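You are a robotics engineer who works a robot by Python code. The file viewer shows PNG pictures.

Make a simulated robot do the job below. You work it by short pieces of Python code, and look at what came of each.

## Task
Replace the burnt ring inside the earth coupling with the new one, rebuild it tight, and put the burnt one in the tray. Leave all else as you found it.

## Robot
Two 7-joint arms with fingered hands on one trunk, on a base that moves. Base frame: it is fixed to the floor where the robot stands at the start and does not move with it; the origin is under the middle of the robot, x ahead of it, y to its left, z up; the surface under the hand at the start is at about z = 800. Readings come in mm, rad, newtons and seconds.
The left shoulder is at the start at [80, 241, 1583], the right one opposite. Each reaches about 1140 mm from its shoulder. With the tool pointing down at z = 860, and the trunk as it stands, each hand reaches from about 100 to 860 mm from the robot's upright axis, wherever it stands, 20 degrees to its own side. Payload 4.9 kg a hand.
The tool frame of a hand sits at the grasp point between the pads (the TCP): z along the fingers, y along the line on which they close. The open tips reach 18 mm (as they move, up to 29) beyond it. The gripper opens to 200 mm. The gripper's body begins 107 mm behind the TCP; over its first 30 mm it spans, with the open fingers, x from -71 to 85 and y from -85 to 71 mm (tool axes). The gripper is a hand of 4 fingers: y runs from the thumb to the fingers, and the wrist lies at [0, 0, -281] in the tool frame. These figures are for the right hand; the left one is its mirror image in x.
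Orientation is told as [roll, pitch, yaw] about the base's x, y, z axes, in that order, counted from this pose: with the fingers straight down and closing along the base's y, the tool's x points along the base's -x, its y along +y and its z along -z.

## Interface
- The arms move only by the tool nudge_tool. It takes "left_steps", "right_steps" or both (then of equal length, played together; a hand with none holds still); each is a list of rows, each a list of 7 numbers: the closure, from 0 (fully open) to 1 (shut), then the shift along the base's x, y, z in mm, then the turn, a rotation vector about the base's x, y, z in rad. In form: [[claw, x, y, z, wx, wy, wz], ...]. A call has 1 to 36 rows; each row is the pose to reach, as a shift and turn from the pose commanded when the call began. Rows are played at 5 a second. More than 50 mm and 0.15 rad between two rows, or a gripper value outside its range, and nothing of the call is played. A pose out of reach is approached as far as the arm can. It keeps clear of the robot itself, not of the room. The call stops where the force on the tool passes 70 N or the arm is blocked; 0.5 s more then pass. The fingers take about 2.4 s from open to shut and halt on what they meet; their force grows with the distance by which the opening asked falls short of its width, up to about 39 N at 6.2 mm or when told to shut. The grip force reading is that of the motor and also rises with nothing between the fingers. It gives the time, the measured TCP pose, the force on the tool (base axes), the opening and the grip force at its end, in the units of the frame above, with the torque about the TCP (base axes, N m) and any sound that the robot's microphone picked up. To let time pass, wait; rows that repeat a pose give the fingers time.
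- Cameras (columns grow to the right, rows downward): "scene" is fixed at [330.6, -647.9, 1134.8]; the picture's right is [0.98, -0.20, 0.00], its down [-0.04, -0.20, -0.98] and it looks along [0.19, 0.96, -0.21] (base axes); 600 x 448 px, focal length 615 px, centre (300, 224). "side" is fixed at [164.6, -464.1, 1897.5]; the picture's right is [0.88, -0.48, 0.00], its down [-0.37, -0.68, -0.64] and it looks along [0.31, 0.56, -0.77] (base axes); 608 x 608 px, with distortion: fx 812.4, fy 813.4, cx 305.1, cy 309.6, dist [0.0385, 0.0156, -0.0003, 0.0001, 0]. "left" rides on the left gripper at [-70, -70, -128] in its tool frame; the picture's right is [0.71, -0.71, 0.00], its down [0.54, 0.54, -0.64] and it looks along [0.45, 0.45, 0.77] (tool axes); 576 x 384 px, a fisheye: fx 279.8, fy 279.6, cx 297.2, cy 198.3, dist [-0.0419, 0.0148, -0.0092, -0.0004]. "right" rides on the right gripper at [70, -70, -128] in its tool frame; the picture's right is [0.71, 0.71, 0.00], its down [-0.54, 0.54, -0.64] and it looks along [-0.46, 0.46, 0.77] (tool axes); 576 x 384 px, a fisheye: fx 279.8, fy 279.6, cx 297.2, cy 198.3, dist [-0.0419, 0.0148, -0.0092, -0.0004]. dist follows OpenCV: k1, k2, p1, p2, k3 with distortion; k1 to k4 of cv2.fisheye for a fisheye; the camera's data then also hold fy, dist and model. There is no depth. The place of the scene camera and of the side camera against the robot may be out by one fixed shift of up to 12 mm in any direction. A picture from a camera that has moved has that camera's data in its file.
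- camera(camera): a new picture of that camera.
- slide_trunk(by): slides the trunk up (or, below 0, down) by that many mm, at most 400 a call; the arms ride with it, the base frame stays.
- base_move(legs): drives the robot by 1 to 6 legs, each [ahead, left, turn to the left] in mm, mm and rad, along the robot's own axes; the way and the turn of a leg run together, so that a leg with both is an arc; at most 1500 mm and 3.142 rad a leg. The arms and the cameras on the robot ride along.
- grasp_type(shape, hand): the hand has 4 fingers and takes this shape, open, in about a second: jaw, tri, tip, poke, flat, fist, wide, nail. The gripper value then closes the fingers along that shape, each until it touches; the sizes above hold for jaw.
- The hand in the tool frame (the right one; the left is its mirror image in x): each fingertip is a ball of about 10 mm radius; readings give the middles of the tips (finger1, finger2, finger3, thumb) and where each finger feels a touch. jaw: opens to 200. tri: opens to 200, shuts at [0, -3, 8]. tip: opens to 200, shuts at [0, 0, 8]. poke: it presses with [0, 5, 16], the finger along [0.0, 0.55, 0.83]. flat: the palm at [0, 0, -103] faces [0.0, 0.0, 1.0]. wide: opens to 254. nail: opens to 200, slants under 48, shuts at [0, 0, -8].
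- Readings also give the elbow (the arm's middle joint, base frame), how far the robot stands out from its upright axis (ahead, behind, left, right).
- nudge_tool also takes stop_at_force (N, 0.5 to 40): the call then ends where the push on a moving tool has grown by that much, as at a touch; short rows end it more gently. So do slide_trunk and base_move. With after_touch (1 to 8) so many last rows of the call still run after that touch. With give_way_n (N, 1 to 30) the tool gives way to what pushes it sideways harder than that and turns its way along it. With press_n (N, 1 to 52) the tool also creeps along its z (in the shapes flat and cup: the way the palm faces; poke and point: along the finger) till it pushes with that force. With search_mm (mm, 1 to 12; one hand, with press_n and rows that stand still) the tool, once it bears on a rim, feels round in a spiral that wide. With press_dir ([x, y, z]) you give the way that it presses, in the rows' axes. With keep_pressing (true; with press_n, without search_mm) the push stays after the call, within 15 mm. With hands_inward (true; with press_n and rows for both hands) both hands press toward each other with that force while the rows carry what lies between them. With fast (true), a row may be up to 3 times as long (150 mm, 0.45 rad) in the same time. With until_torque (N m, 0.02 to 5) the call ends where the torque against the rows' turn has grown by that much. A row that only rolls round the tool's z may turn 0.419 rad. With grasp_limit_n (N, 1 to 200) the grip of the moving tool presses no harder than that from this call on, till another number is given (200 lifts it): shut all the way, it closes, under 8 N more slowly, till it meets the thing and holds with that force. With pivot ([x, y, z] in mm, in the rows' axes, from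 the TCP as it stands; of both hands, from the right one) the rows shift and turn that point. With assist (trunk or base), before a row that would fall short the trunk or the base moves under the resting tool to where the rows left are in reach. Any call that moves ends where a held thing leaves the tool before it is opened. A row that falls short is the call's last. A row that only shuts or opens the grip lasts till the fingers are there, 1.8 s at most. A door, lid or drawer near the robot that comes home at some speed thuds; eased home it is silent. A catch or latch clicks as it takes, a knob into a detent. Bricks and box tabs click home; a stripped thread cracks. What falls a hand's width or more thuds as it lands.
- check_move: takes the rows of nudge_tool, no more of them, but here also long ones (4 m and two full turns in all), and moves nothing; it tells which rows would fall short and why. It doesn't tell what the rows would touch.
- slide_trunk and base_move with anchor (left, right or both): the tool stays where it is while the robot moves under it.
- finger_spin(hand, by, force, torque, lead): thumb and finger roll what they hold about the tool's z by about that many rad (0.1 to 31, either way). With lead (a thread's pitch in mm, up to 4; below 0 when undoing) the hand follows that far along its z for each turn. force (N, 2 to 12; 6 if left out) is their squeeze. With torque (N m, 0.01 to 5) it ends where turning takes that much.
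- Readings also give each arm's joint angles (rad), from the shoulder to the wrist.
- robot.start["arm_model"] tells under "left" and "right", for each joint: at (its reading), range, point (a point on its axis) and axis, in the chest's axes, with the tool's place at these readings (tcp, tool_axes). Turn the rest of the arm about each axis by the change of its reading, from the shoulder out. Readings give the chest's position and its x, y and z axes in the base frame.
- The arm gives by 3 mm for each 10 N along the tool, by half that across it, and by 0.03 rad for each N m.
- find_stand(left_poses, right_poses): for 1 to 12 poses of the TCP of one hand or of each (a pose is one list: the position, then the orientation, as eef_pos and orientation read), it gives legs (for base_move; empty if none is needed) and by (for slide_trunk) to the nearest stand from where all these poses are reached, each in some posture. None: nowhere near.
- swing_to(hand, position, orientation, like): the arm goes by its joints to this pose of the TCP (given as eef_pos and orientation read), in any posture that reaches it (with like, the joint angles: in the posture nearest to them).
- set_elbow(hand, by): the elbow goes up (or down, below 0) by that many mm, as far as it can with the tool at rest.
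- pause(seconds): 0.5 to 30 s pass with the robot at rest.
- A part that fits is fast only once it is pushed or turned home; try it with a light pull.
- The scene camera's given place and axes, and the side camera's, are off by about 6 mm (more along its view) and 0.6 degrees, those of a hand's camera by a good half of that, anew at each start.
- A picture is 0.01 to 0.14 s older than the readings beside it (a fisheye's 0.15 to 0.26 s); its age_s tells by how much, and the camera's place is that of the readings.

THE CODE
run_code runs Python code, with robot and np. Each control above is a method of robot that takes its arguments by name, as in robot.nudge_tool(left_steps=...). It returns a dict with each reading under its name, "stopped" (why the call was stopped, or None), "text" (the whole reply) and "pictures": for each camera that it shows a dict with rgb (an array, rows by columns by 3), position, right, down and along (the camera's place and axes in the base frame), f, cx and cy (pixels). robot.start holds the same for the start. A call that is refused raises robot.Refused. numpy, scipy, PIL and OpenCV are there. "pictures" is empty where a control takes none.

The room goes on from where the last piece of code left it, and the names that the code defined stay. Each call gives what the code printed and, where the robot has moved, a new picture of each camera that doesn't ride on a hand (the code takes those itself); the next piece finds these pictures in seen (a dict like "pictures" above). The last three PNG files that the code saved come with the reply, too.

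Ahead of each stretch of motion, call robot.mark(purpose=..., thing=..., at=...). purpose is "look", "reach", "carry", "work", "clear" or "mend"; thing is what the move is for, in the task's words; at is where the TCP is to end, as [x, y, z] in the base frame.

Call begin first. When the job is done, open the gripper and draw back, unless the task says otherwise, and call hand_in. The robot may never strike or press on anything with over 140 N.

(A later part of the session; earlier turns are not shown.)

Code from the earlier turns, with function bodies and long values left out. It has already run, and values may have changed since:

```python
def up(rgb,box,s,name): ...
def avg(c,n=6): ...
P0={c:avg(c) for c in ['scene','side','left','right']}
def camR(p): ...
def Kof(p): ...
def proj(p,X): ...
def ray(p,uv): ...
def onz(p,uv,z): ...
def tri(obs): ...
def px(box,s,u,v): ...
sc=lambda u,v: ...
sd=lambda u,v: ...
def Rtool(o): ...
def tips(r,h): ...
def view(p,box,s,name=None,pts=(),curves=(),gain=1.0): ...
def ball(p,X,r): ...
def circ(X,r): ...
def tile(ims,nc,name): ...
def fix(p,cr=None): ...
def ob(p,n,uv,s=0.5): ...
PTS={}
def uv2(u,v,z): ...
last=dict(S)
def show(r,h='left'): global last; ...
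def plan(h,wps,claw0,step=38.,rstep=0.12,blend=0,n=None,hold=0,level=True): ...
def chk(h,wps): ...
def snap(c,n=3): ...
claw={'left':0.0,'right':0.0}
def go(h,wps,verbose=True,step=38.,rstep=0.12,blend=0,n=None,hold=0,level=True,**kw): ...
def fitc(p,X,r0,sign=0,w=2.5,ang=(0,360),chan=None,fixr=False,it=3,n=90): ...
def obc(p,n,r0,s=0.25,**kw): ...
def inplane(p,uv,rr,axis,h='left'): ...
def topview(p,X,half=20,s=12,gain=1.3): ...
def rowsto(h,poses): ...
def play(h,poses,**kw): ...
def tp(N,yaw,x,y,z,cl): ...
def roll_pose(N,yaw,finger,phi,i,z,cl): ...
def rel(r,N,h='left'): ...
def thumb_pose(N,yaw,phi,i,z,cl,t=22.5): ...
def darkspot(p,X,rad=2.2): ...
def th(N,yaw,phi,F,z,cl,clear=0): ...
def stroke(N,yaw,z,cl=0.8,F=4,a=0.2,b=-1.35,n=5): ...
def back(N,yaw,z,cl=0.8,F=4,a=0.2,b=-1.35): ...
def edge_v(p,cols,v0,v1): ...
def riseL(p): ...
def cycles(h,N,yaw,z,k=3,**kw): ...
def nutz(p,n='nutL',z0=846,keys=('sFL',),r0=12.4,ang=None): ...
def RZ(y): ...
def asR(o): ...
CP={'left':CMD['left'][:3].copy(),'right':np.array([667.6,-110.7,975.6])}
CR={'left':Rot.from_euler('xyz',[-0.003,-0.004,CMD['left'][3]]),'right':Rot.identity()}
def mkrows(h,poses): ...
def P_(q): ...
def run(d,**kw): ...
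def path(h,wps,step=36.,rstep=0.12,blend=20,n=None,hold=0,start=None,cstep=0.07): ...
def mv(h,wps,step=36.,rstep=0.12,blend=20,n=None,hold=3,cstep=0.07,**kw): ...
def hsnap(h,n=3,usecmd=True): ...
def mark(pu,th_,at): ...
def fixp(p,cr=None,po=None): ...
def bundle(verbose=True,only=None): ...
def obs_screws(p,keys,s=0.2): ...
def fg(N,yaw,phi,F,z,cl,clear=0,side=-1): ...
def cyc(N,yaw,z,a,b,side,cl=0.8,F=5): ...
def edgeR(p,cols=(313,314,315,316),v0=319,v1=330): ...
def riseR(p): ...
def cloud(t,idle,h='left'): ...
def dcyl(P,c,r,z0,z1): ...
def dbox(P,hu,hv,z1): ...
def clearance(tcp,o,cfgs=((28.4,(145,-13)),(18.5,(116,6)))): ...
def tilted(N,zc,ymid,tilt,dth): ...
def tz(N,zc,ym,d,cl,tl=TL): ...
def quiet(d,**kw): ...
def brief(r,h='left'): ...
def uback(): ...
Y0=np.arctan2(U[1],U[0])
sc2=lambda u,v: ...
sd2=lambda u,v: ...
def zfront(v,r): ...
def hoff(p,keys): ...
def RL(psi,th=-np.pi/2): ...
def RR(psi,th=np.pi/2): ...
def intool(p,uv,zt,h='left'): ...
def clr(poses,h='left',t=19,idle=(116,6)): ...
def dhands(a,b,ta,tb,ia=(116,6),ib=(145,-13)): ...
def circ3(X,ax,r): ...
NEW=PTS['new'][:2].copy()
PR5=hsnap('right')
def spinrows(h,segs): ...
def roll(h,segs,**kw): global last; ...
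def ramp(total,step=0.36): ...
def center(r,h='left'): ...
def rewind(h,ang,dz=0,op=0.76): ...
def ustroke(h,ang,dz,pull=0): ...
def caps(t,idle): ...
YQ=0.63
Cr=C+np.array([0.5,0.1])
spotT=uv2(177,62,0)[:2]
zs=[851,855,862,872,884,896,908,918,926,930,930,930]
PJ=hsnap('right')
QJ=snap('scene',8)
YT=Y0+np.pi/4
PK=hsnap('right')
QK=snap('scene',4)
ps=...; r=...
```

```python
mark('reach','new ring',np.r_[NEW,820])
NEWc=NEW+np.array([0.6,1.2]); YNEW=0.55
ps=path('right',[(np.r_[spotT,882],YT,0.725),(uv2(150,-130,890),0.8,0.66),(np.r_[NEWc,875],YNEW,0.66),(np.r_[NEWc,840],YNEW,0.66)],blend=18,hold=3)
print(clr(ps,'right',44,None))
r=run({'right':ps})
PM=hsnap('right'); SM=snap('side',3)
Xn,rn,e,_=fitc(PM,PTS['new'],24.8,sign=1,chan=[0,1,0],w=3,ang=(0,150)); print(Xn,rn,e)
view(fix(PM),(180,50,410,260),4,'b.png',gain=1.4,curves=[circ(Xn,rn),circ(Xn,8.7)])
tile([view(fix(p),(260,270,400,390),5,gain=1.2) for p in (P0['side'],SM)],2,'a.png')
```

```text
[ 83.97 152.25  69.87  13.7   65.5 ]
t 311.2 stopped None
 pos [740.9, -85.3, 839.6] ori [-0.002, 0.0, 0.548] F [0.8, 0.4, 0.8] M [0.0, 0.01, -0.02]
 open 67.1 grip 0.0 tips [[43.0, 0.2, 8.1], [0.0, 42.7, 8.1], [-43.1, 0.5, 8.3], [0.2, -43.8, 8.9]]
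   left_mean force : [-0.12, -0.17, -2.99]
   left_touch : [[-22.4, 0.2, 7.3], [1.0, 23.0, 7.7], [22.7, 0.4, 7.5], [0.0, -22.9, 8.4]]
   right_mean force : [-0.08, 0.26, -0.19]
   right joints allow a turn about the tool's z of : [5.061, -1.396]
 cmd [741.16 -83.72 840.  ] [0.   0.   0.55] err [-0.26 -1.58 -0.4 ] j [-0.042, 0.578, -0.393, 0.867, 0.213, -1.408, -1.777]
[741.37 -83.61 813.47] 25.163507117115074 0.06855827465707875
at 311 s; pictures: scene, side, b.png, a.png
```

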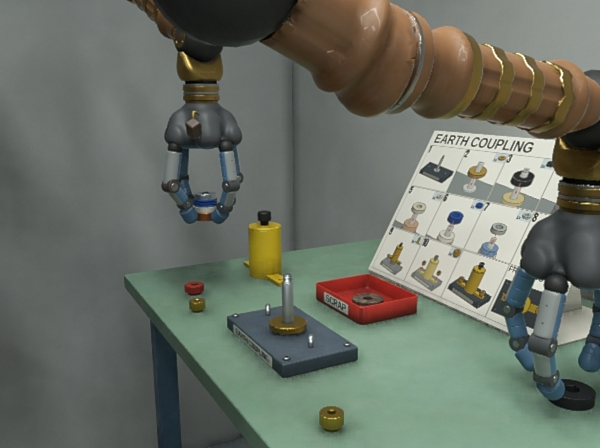

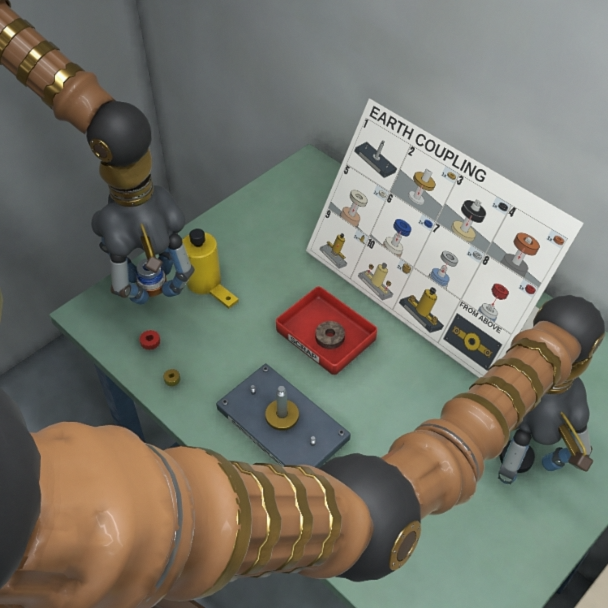

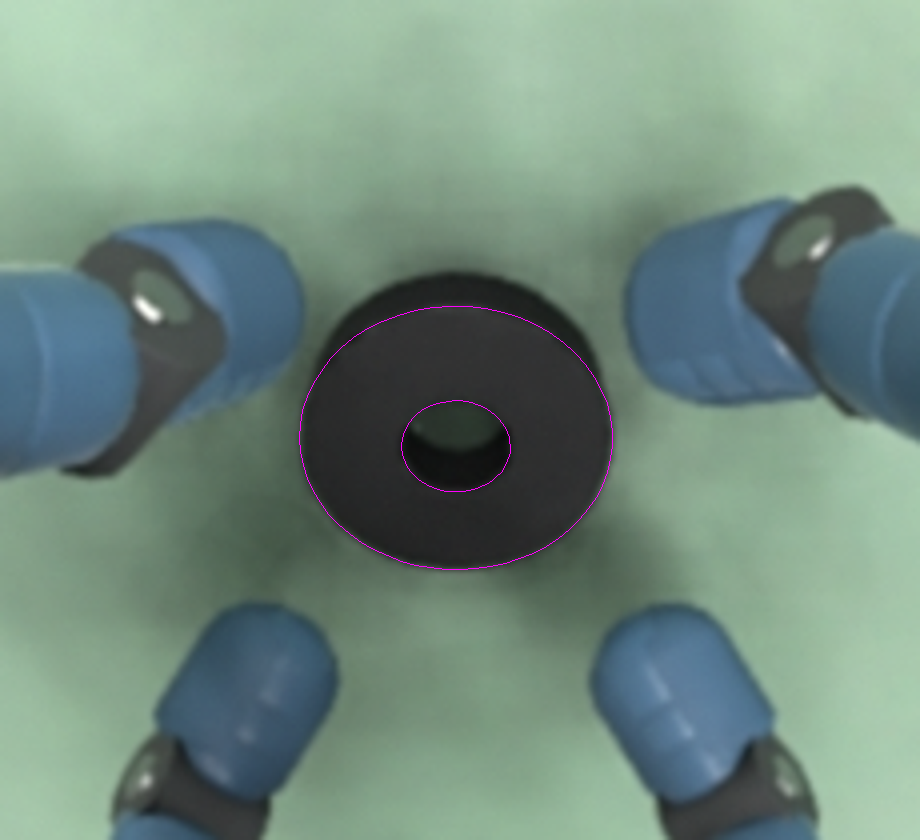

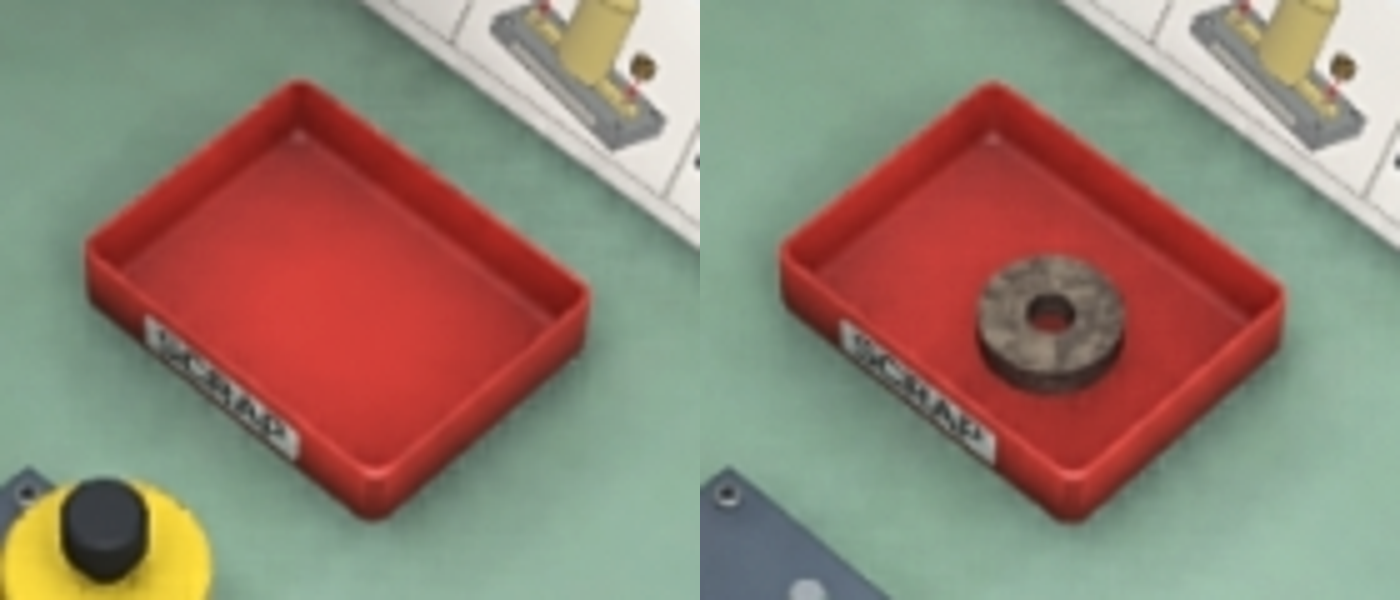

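```python
g=np.array([741.3,-83.4])
r=run({'right':[(np.r_[g,z],YNEW,0.68) for z in (836,830,825,822,820.5,819.6,819.6,819.6)]},stop_at_force=5)
z=CP['right'][2]
r=run({'right':[(np.r_[g,z],YNEW,1.0)]*10},grasp_limit_n=5); print(center(r,'right'))
PN=hsnap('right')
view(fix(PN),(180,50,410,260),4,'b.png',gain=1.4)
```

```text
t 313.0 stopped None
 pos [740.8, -84.5, 819.5] ori [-0.002, 0.0, 0.546] F [-0.9, 0.4, 0.7] M [0.0, -0.02, 0.04]
 open 64.6 grip 0.0 tips [[42.6, -0.2, 8.0], [0.4, 41.7, 7.9], [-42.7, -0.2, 7.7], [-0.2, -42.6, 7.8]]
   left_mean force : [-0.11, -0.26, -3.56]
   left_touch : [[-22.3, 0.0, 8.5], [-0.3, 23.9, 7.7], [23.6, 0.5, 8.1], [0.6, -23.3, 8.4]]
   right_mean force : [0.58, -0.14, 0.54]
   right joints allow a turn about the tool's z of : [5.061, -1.222]
 cmd [741.3 -83.4 819.6] [0.   0.   0.55] err [-0.5 -1.1 -0.1] j [-0.059, 0.599, -0.391, 0.777, 0.222, -1.34, -1.782]
t 315.8 stopped None
 pos [740.7, -84.6, 819.3] ori [-0.002, 0.0, 0.546] F [-0.7, 0.5, -0.1] M [-0.01, 0.03, -0.03]
 open 45.7 grip 4.6 tips [[30.8, -0.1, 8.0], [-0.4, 32.1, 8.2], [-33.0, 0.1, 8.1], [0.9, -32.1, 8.1]]
   left_mean force : [0.04, 0.01, -3.29]
   left_touch : [[-21.9, 0.4, 8.1], [0.4, 23.0, 8.8], [23.1, -0.2, 7.0], [-0.1, -22.2, 7.1]]
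   right_mean force : [-0.04, -0.24, 0.01]
   right_touch : [[24.5, 1.6, 7.2], [-1.5, 24.5, 8.4], [-24.8, -0.3, 7.5], [0.6, -23.8, 8.2]]
   right joints allow a turn about the tool's z of : [5.061, -1.222]
 cmd [741.3 -83.4 819.6] [0.   0.   0.55] err [-0.6 -1.2 -0.3] j [-0.059, 0.599, -0.391, 0.777, 0.222, -1.34, -1.782]
[-1.1  0. ]
at 316 s; pictures: scene, side, b.png
```

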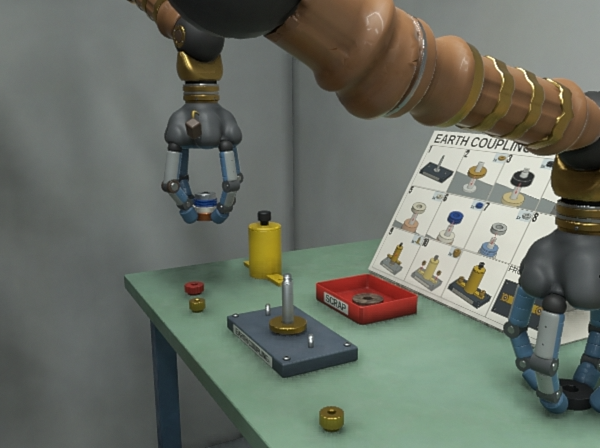

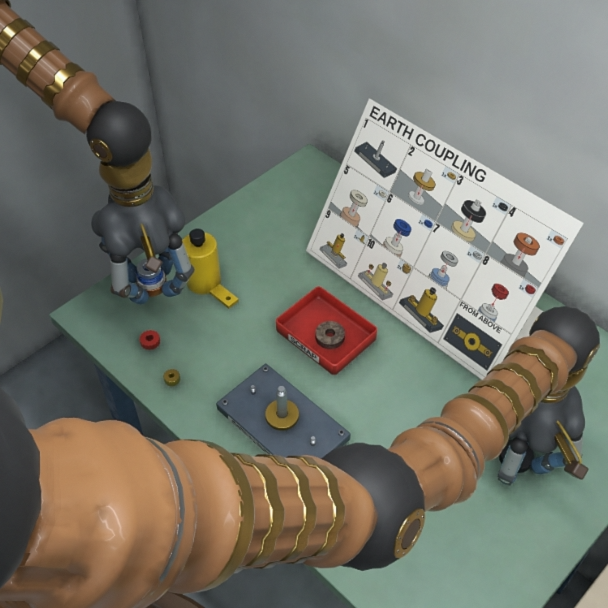

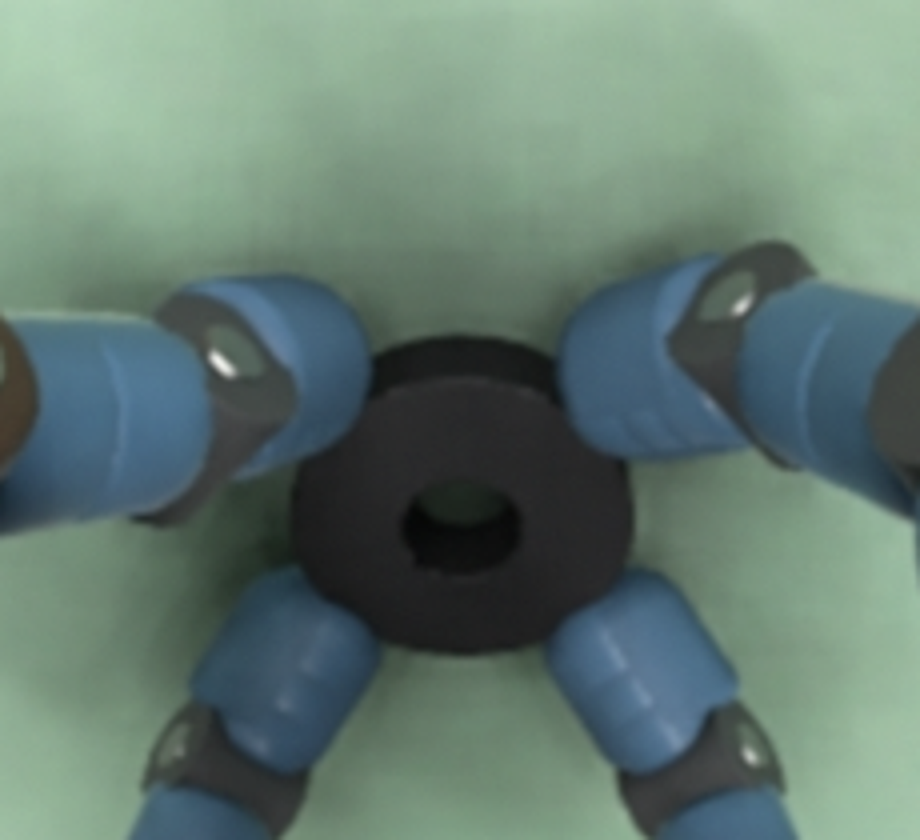

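```python
import inspect
print(CP, {h:CR[h].as_euler('xyz') if hasattr(CR[h],'as_euler') else CR[h] for h in CR}, claw)
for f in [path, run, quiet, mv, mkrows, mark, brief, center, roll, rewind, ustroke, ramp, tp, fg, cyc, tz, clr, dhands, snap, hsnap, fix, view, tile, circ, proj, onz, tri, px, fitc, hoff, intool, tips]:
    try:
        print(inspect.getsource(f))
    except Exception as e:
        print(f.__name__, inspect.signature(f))
```

```text
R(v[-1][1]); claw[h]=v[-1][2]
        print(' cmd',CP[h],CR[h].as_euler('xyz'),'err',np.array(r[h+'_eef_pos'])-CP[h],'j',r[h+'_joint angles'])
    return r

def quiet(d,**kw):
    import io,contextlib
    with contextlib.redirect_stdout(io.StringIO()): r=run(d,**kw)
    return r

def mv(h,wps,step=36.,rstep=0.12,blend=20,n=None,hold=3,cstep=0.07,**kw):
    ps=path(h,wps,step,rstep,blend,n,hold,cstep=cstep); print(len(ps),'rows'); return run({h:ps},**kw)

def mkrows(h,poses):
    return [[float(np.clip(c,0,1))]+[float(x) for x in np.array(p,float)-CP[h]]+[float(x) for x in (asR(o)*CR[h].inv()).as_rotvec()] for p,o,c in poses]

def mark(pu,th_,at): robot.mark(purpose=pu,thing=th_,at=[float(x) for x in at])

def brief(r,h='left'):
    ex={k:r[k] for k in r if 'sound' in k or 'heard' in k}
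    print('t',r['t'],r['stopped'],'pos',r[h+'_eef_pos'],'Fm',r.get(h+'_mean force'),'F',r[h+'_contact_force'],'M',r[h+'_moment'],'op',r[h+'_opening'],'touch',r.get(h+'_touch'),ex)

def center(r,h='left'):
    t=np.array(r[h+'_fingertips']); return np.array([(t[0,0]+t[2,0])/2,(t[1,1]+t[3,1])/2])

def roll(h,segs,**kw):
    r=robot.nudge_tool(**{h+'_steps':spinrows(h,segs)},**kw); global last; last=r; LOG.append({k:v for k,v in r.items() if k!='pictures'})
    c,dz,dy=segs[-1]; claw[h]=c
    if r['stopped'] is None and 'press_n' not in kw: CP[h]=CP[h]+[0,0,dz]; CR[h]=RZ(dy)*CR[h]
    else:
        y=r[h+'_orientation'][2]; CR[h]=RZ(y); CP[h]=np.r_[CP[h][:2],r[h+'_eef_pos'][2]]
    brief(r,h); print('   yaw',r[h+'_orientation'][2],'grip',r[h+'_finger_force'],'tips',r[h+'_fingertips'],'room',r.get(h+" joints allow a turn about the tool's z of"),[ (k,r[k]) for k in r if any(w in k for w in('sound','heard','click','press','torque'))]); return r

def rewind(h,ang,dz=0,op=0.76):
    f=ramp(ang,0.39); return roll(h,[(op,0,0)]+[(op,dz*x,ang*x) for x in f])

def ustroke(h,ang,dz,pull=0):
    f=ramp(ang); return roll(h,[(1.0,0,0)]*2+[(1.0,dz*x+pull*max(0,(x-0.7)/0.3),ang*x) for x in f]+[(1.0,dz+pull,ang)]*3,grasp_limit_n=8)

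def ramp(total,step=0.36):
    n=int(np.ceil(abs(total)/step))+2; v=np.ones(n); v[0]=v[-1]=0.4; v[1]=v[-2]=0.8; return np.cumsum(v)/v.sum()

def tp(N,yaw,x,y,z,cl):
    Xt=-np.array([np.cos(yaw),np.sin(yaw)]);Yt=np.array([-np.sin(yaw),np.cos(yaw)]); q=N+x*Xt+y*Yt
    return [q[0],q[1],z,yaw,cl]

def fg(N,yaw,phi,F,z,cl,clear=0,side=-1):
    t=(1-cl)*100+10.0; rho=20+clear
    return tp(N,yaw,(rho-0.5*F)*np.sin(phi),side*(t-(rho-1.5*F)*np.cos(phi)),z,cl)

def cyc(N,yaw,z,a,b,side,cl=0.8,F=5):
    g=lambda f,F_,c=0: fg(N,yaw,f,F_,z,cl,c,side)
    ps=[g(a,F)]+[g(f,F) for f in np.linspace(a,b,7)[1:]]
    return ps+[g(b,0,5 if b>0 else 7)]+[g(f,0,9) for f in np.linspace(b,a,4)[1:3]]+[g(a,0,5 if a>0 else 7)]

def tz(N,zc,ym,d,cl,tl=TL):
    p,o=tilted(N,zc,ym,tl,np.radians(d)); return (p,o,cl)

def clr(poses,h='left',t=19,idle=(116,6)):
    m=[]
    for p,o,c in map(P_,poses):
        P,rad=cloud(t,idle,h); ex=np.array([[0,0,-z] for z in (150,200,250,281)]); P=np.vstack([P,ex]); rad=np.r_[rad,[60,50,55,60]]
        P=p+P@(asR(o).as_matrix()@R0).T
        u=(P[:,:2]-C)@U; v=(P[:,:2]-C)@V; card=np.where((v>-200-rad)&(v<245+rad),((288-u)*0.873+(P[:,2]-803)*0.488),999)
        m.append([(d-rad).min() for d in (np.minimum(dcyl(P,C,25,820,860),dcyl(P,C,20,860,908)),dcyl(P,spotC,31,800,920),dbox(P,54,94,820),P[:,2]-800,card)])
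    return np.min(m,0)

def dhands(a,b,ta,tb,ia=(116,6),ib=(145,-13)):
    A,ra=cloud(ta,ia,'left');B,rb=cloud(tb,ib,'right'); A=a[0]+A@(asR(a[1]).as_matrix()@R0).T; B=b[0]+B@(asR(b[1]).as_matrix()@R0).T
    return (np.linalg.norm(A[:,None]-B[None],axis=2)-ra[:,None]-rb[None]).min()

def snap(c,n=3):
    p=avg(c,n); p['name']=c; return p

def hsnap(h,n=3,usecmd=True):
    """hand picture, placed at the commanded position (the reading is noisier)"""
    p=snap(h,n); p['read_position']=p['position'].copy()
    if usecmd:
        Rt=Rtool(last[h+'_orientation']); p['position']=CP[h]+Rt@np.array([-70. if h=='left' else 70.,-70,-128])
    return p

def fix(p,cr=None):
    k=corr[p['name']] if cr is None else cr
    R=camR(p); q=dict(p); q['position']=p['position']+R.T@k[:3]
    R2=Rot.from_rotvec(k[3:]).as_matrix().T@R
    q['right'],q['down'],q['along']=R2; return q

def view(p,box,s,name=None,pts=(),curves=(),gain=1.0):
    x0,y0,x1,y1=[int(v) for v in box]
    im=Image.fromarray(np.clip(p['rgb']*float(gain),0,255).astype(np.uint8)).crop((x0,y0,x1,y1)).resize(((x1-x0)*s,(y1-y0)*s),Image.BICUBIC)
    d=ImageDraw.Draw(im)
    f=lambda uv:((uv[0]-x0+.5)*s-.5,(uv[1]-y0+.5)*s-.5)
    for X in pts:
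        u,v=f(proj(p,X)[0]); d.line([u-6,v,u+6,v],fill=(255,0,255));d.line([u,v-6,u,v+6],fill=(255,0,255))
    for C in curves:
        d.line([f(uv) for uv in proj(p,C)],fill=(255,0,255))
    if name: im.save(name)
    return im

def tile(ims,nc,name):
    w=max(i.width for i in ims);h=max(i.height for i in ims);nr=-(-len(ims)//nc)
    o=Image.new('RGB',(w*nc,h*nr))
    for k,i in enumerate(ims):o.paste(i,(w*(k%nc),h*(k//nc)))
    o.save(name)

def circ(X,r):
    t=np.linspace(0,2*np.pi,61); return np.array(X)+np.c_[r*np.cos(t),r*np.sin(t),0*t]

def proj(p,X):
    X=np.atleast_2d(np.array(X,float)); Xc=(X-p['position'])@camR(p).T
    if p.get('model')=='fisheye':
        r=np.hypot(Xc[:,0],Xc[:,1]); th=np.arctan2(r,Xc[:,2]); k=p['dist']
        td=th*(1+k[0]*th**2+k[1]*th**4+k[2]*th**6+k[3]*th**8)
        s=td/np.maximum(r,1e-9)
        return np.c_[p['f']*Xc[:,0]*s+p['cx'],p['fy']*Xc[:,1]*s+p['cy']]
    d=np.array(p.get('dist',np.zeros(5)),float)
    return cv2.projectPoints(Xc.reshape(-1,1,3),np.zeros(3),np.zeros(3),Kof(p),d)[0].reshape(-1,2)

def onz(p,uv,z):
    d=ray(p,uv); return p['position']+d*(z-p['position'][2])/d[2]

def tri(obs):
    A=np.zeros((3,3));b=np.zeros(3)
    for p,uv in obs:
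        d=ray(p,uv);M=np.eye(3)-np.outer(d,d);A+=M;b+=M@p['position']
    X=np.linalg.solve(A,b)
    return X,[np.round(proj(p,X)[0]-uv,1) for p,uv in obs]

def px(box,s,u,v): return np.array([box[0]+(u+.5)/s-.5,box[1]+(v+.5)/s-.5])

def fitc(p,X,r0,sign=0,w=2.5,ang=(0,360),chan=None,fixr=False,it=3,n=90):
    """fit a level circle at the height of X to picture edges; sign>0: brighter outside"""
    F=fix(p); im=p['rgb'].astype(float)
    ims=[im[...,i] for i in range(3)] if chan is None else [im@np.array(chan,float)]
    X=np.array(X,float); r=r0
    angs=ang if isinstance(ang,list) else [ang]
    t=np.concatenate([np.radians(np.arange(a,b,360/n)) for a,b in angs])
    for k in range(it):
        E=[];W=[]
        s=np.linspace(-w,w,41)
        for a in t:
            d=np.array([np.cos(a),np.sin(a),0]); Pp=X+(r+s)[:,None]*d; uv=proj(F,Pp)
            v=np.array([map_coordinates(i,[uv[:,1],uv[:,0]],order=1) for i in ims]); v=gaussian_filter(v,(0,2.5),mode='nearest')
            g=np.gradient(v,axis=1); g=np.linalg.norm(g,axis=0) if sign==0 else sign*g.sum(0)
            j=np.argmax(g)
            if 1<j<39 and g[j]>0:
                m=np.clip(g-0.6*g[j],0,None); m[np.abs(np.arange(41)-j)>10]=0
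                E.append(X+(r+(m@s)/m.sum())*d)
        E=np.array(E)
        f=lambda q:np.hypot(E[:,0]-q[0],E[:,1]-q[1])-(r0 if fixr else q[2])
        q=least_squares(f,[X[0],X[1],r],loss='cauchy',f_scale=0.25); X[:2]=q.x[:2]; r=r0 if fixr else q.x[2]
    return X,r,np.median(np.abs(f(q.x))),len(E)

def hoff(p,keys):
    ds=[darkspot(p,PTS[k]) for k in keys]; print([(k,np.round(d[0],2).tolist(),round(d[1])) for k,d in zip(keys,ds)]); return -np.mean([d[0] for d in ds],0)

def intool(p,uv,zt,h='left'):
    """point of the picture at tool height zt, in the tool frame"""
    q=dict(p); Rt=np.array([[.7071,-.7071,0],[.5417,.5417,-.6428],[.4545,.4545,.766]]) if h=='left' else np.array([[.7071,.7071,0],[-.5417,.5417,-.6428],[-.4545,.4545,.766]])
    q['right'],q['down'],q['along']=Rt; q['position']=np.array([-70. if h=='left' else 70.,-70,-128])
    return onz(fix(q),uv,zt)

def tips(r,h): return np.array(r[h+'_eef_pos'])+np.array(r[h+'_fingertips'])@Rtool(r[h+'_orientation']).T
at 316 s; pictures: none, as the robot has not moved
```

```python
print(CP, {h:CR[h].as_euler('xyz') for h in CR}, claw)
print({k:v for k,v in last.items() if k not in('pictures','text')})
s=snap('scene',3); d=snap('side',3)
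view(fix(s),(0,0,600,448),2,'a.png'); view(fix(d),(0,0,608,608),2,'b.png')
pr=hsnap('right'); pl=hsnap('left')
tile([view(fix(pl),(0,0,576,384),2),view(fix(pr),(0,0,576,384),2)],1,'c.png')
```

```text
{'left': array([362.59, 391.92, 948.  ]), 'right': array([741.3, -83.4, 819.6])} {'left': array([ 0.  ,  0.  , -0.94]), 'right': array([0.  , 0.  , 0.55])} {'left': 1.0, 'right': 1.0}
{'stopped': None, 't': 315.8, 'left_eef_pos': [362.2, 391.3, 946.4], 'left_orientation': [-0.004, -0.002, -0.945], 'left_contact_force': [0.0, 0.3, -2.4], 'left_mean force': [0.04, 0.01, -3.29], 'left_moment': [0.02, -0.02, 0.01], 'left_opening': 41.7, 'left_finger_force': 12.3, 'left_shape': 'jaw', 'left_fingertips': [[-29.2, 0.5, 8.3], [0.3, 30.0, 7.8], [30.3, 0.0, 6.8], [0.5, -30.4, 8.7]], 'left_touch': [[-21.9, 0.4, 8.1], [0.4, 23.0, 8.8], [23.1, -0.2, 7.0], [-0.1, -22.2, 7.1]], 'left_joint angles': [1.466, 1.363, -2.438, 2.178, 0.815, -1.049, 1.642], 'left_elbow': [153.1, 667.0, 1459.9], 'right_eef_pos': [740.7, -84.6, 819.3], 'right_orientation': [-0.002, 0.0, 0.546], 'right_contact_force': [-0.7, 0.5, -0.1], 'right_mean force': [-0.04, -0.24, 0.01], 'right_moment': [-0.01, 0.03, -0.03], 'right_opening': 45.7, 'right_finger_force': 4.6, 'right_shape': 'jaw', 'right_fingertips': [[30.8, -0.1, 8.0], [-0.4, 32.1, 8.2], [-33.0, 0.1, 8.1], [0.9, -32.1, 8.1]], 'right_touch': [[24.5, 1.6, 7.2], [-1.5, 24.5, 8.4], [-24.8, -0.3, 7.5], [0.6, -23.8, 8.2]], 'right_joint angles': [-0.059, 0.599, -0.391, 0.777, 0.222, -1.34, -1.782], 'right_elbow': [361.6, -209.0, 1236.1], "right joints allow a turn about the tool's z of": [5.061, -1.222], 'trunk travel left (down, up)': [-600.0, 240.0], 'robot x, y, heading': [0.8, -2.3, -0.005], 'stands out': [819.0, 300.0, 751.0, 320.0], 'chest position': [5.9, 3.5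, 1581.7], 'chest axes': [[1.0, 0.0, -0.0038], [0.0, 1.0, -0.0021], [0.0038, 0.0021, 1.0]]}
at 316 s; pictures: a.png, b.png, c.png
```

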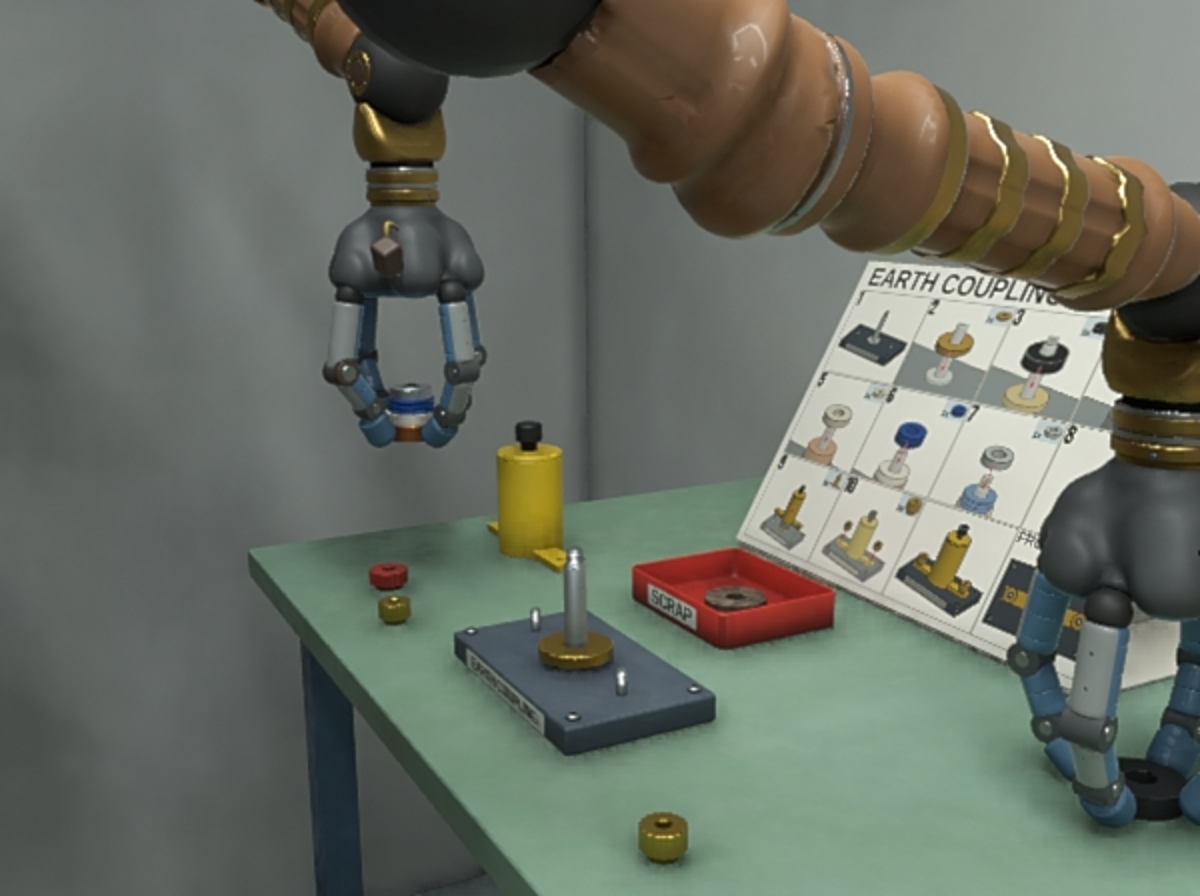

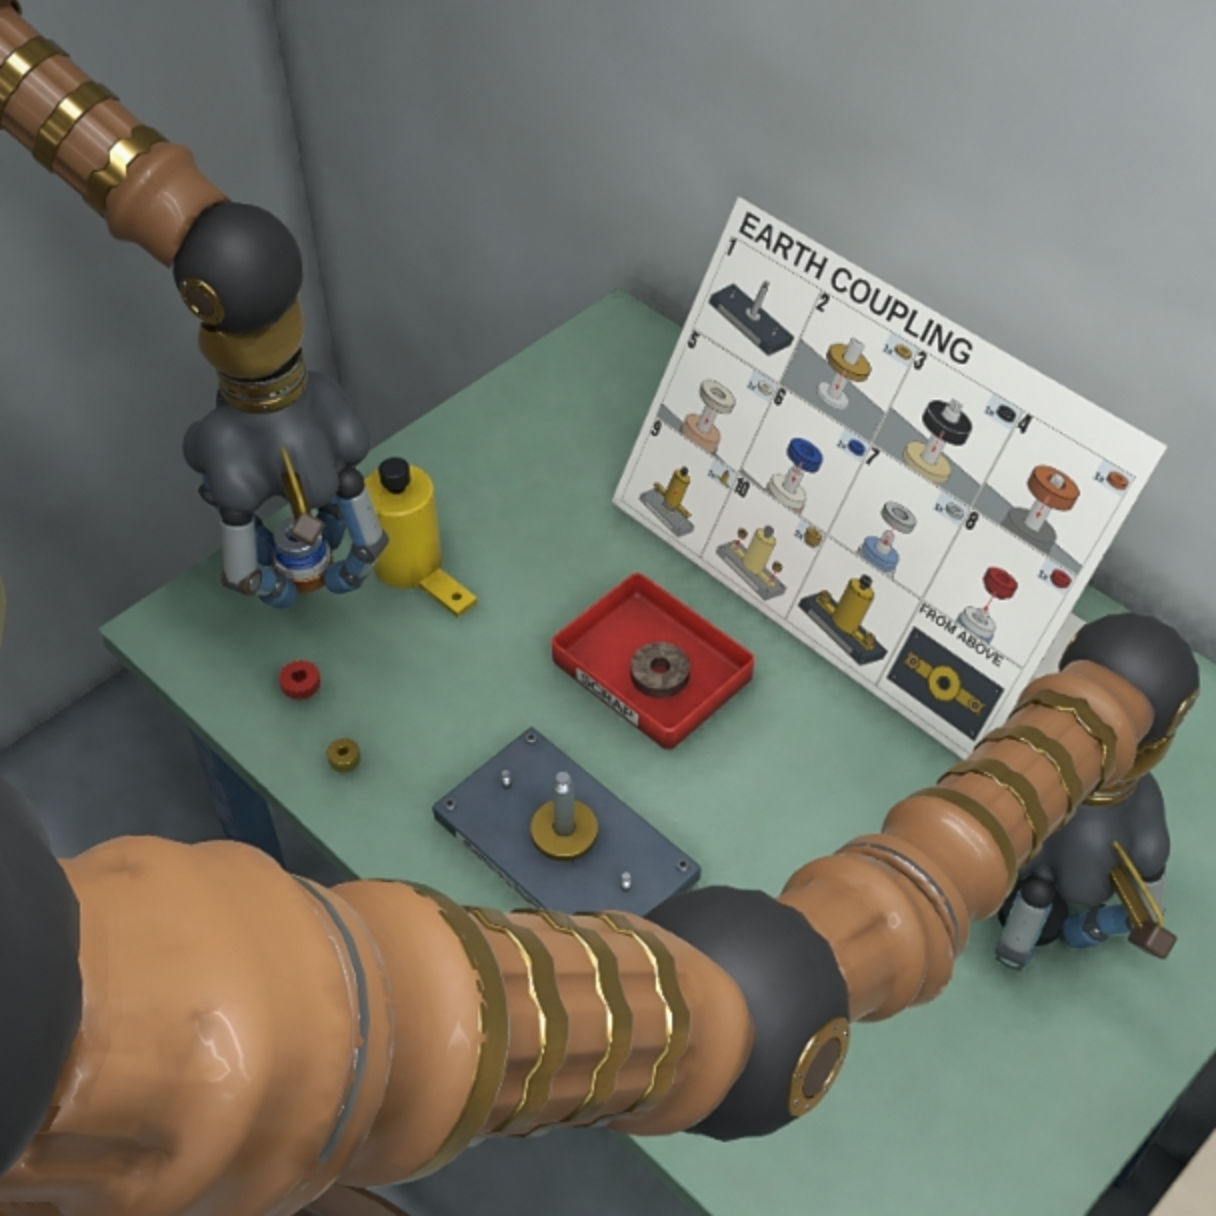

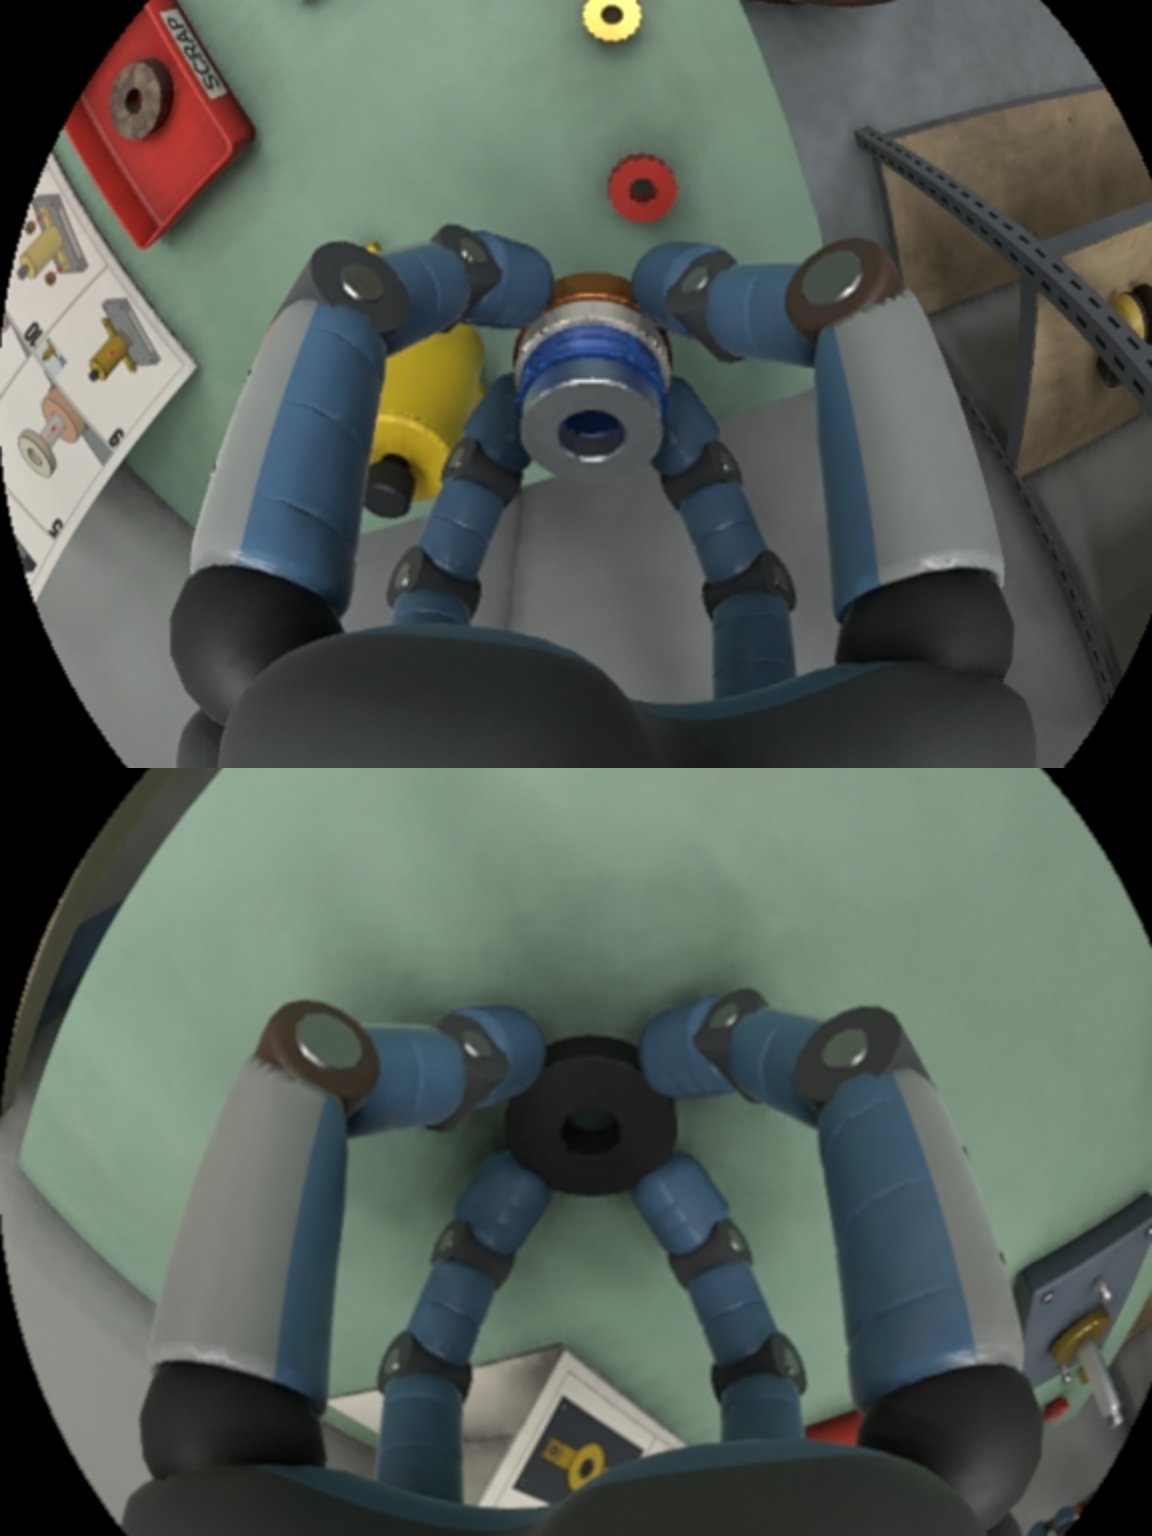

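```python
h='right'
tg=np.array([459.3,141.0,930.])
ps=[(CP[h].copy(),CR[h],1.0)]*2
p1=path(h,[(np.array([741.3,-83.4,845]),0.55,1.0)],step=10,blend=0)
wps=[(np.array([741.3,-83.4,850]),0.55,1.0),(np.array([700,-50,895]),0.56,1.0),(np.array([540,77,940]),YQ,1.0),(np.array([459.3,141.0,940.]),YQ,1.0),(tg,YQ,1.0)]
ps+=[(np.array([741.3,-83.4,z]),0.55,1.0) for z in (822,828)]
ps+=path(h,wps,step=26,blend=25,hold=4,start=(np.array([741.3,-83.4,828]),RZ(0.55),1.0))
print(len(ps)); print(robot.check_move(right_steps=mkrows(h,[P_(p) for p in ps]))['text'])
print(np.array([p[0] for p in ps]).round(0))
print(dhands((CP['left'],CR['left'],1),(tg,RZ(YQ),1),30,32,None,None))
```

```text
26
every row is in reach
right fingertips at the last pose, as now bent (base frame): [[433.0, 121.0, 922.0], [440.0, 165.0, 922.0], [485.0, 159.0, 922.0], [477.0, 114.0, 922.0]]
[[741. -83. 820.]
 [741. -83. 820.]
 [741. -83. 822.]
 [741. -83. 828.]
 [741. -83. 835.]
 [738. -80. 852.]
 [724. -69. 869.]
 [708. -57. 886.]
 [691. -43. 897.]
 [671. -27. 903.]
 [651. -11. 909.]
 [631.   4. 914.]
 [612.  20. 920.]
 [592.  36. 925.]
 [572.  52. 931.]
 [552.  67. 937.]
 [532.  83. 940.]
 [512.  99. 940.]
 [492. 115. 940.]
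 [472. 131. 940.]
 [461. 140. 934.]
 [459. 141. 930.]
 [459. 141. 930.]
 [459. 141. 930.]
 [459. 141. 930.]
 [459. 141. 930.]]
111.78026449550273
at 316 s; pictures: scene, side
```

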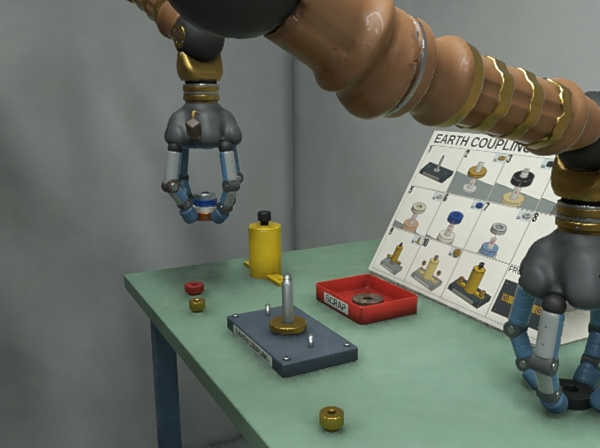

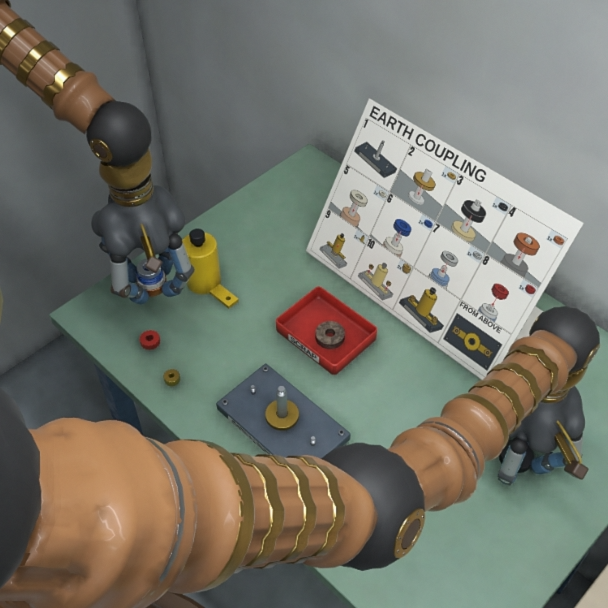

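```python
mark('carry','new ring',tg)
r=run({'right':ps},grasp_limit_n=9)
print(r['right_fingertips'],r['right_touch'],center(r,'right'))
PN=hsnap('right',4); QN=snap('scene',6)
bx=(220,110,380,250)
tile([view(fix(PJ),bx,5,gain=1.6),view(fix(PN),bx,5,gain=1.6)],2,'a.png')
bx=(235,220,345,345)
tile([view(fix(QJ),bx,7),view(fix(QN),bx,7)],2,'b.png')
view(fix(PN),(0,0,576,384),2,'c.png',pts=[PTS[k] for k in ('sFL','sFR','sNL','sNR')])
```

```text
t 321.1 stopped None
 pos [458.1, 138.6, 930.0] ori [-0.004, 0.001, 0.63] F [-0.2, -0.2, -0.8] M [0.0, -0.01, 0.03]
 open 45.5 grip 9.1 tips [[30.8, -0.1, 8.0], [-0.4, 32.1, 8.2], [-32.8, 0.2, 7.6], [-0.6, -31.1, 7.5]]
   left_mean force : [0.28, 0.08, -3.19]
   left_touch : [[-22.6, 0.7, 8.7], [-0.5, 23.3, 7.8], [23.6, -0.5, 7.4], [-0.4, -23.6, 8.4]]
   right_mean force : [0.11, 0.18, -0.67]
   right_touch : [[24.0, 0.6, 8.7], [-1.0, 24.5, 7.3], [-25.0, -0.5, 8.8], [0.8, -24.5, 8.0]]
   right joints allow a turn about the tool's z of : [4.363, -1.745]
 cmd [459.3 141.  930. ] [0.   0.   0.63] err [-1.2 -2.4  0. ] j [-0.307, 0.209, -0.572, 1.641, 0.113, -1.813, -1.304]
[[30.8, -0.1, 8.0], [-0.4, 32.1, 8.2], [-32.8, 0.2, 7.6], [-0.6, -31.1, 7.5]] [[24.0, 0.6, 8.7], [-1.0, 24.5, 7.3], [-25.0, -0.5, 8.8], [0.8, -24.5, 8.0]] [-1.   0.5]
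at 321 s; pictures: scene, side, a.png, b.png, c.png
```

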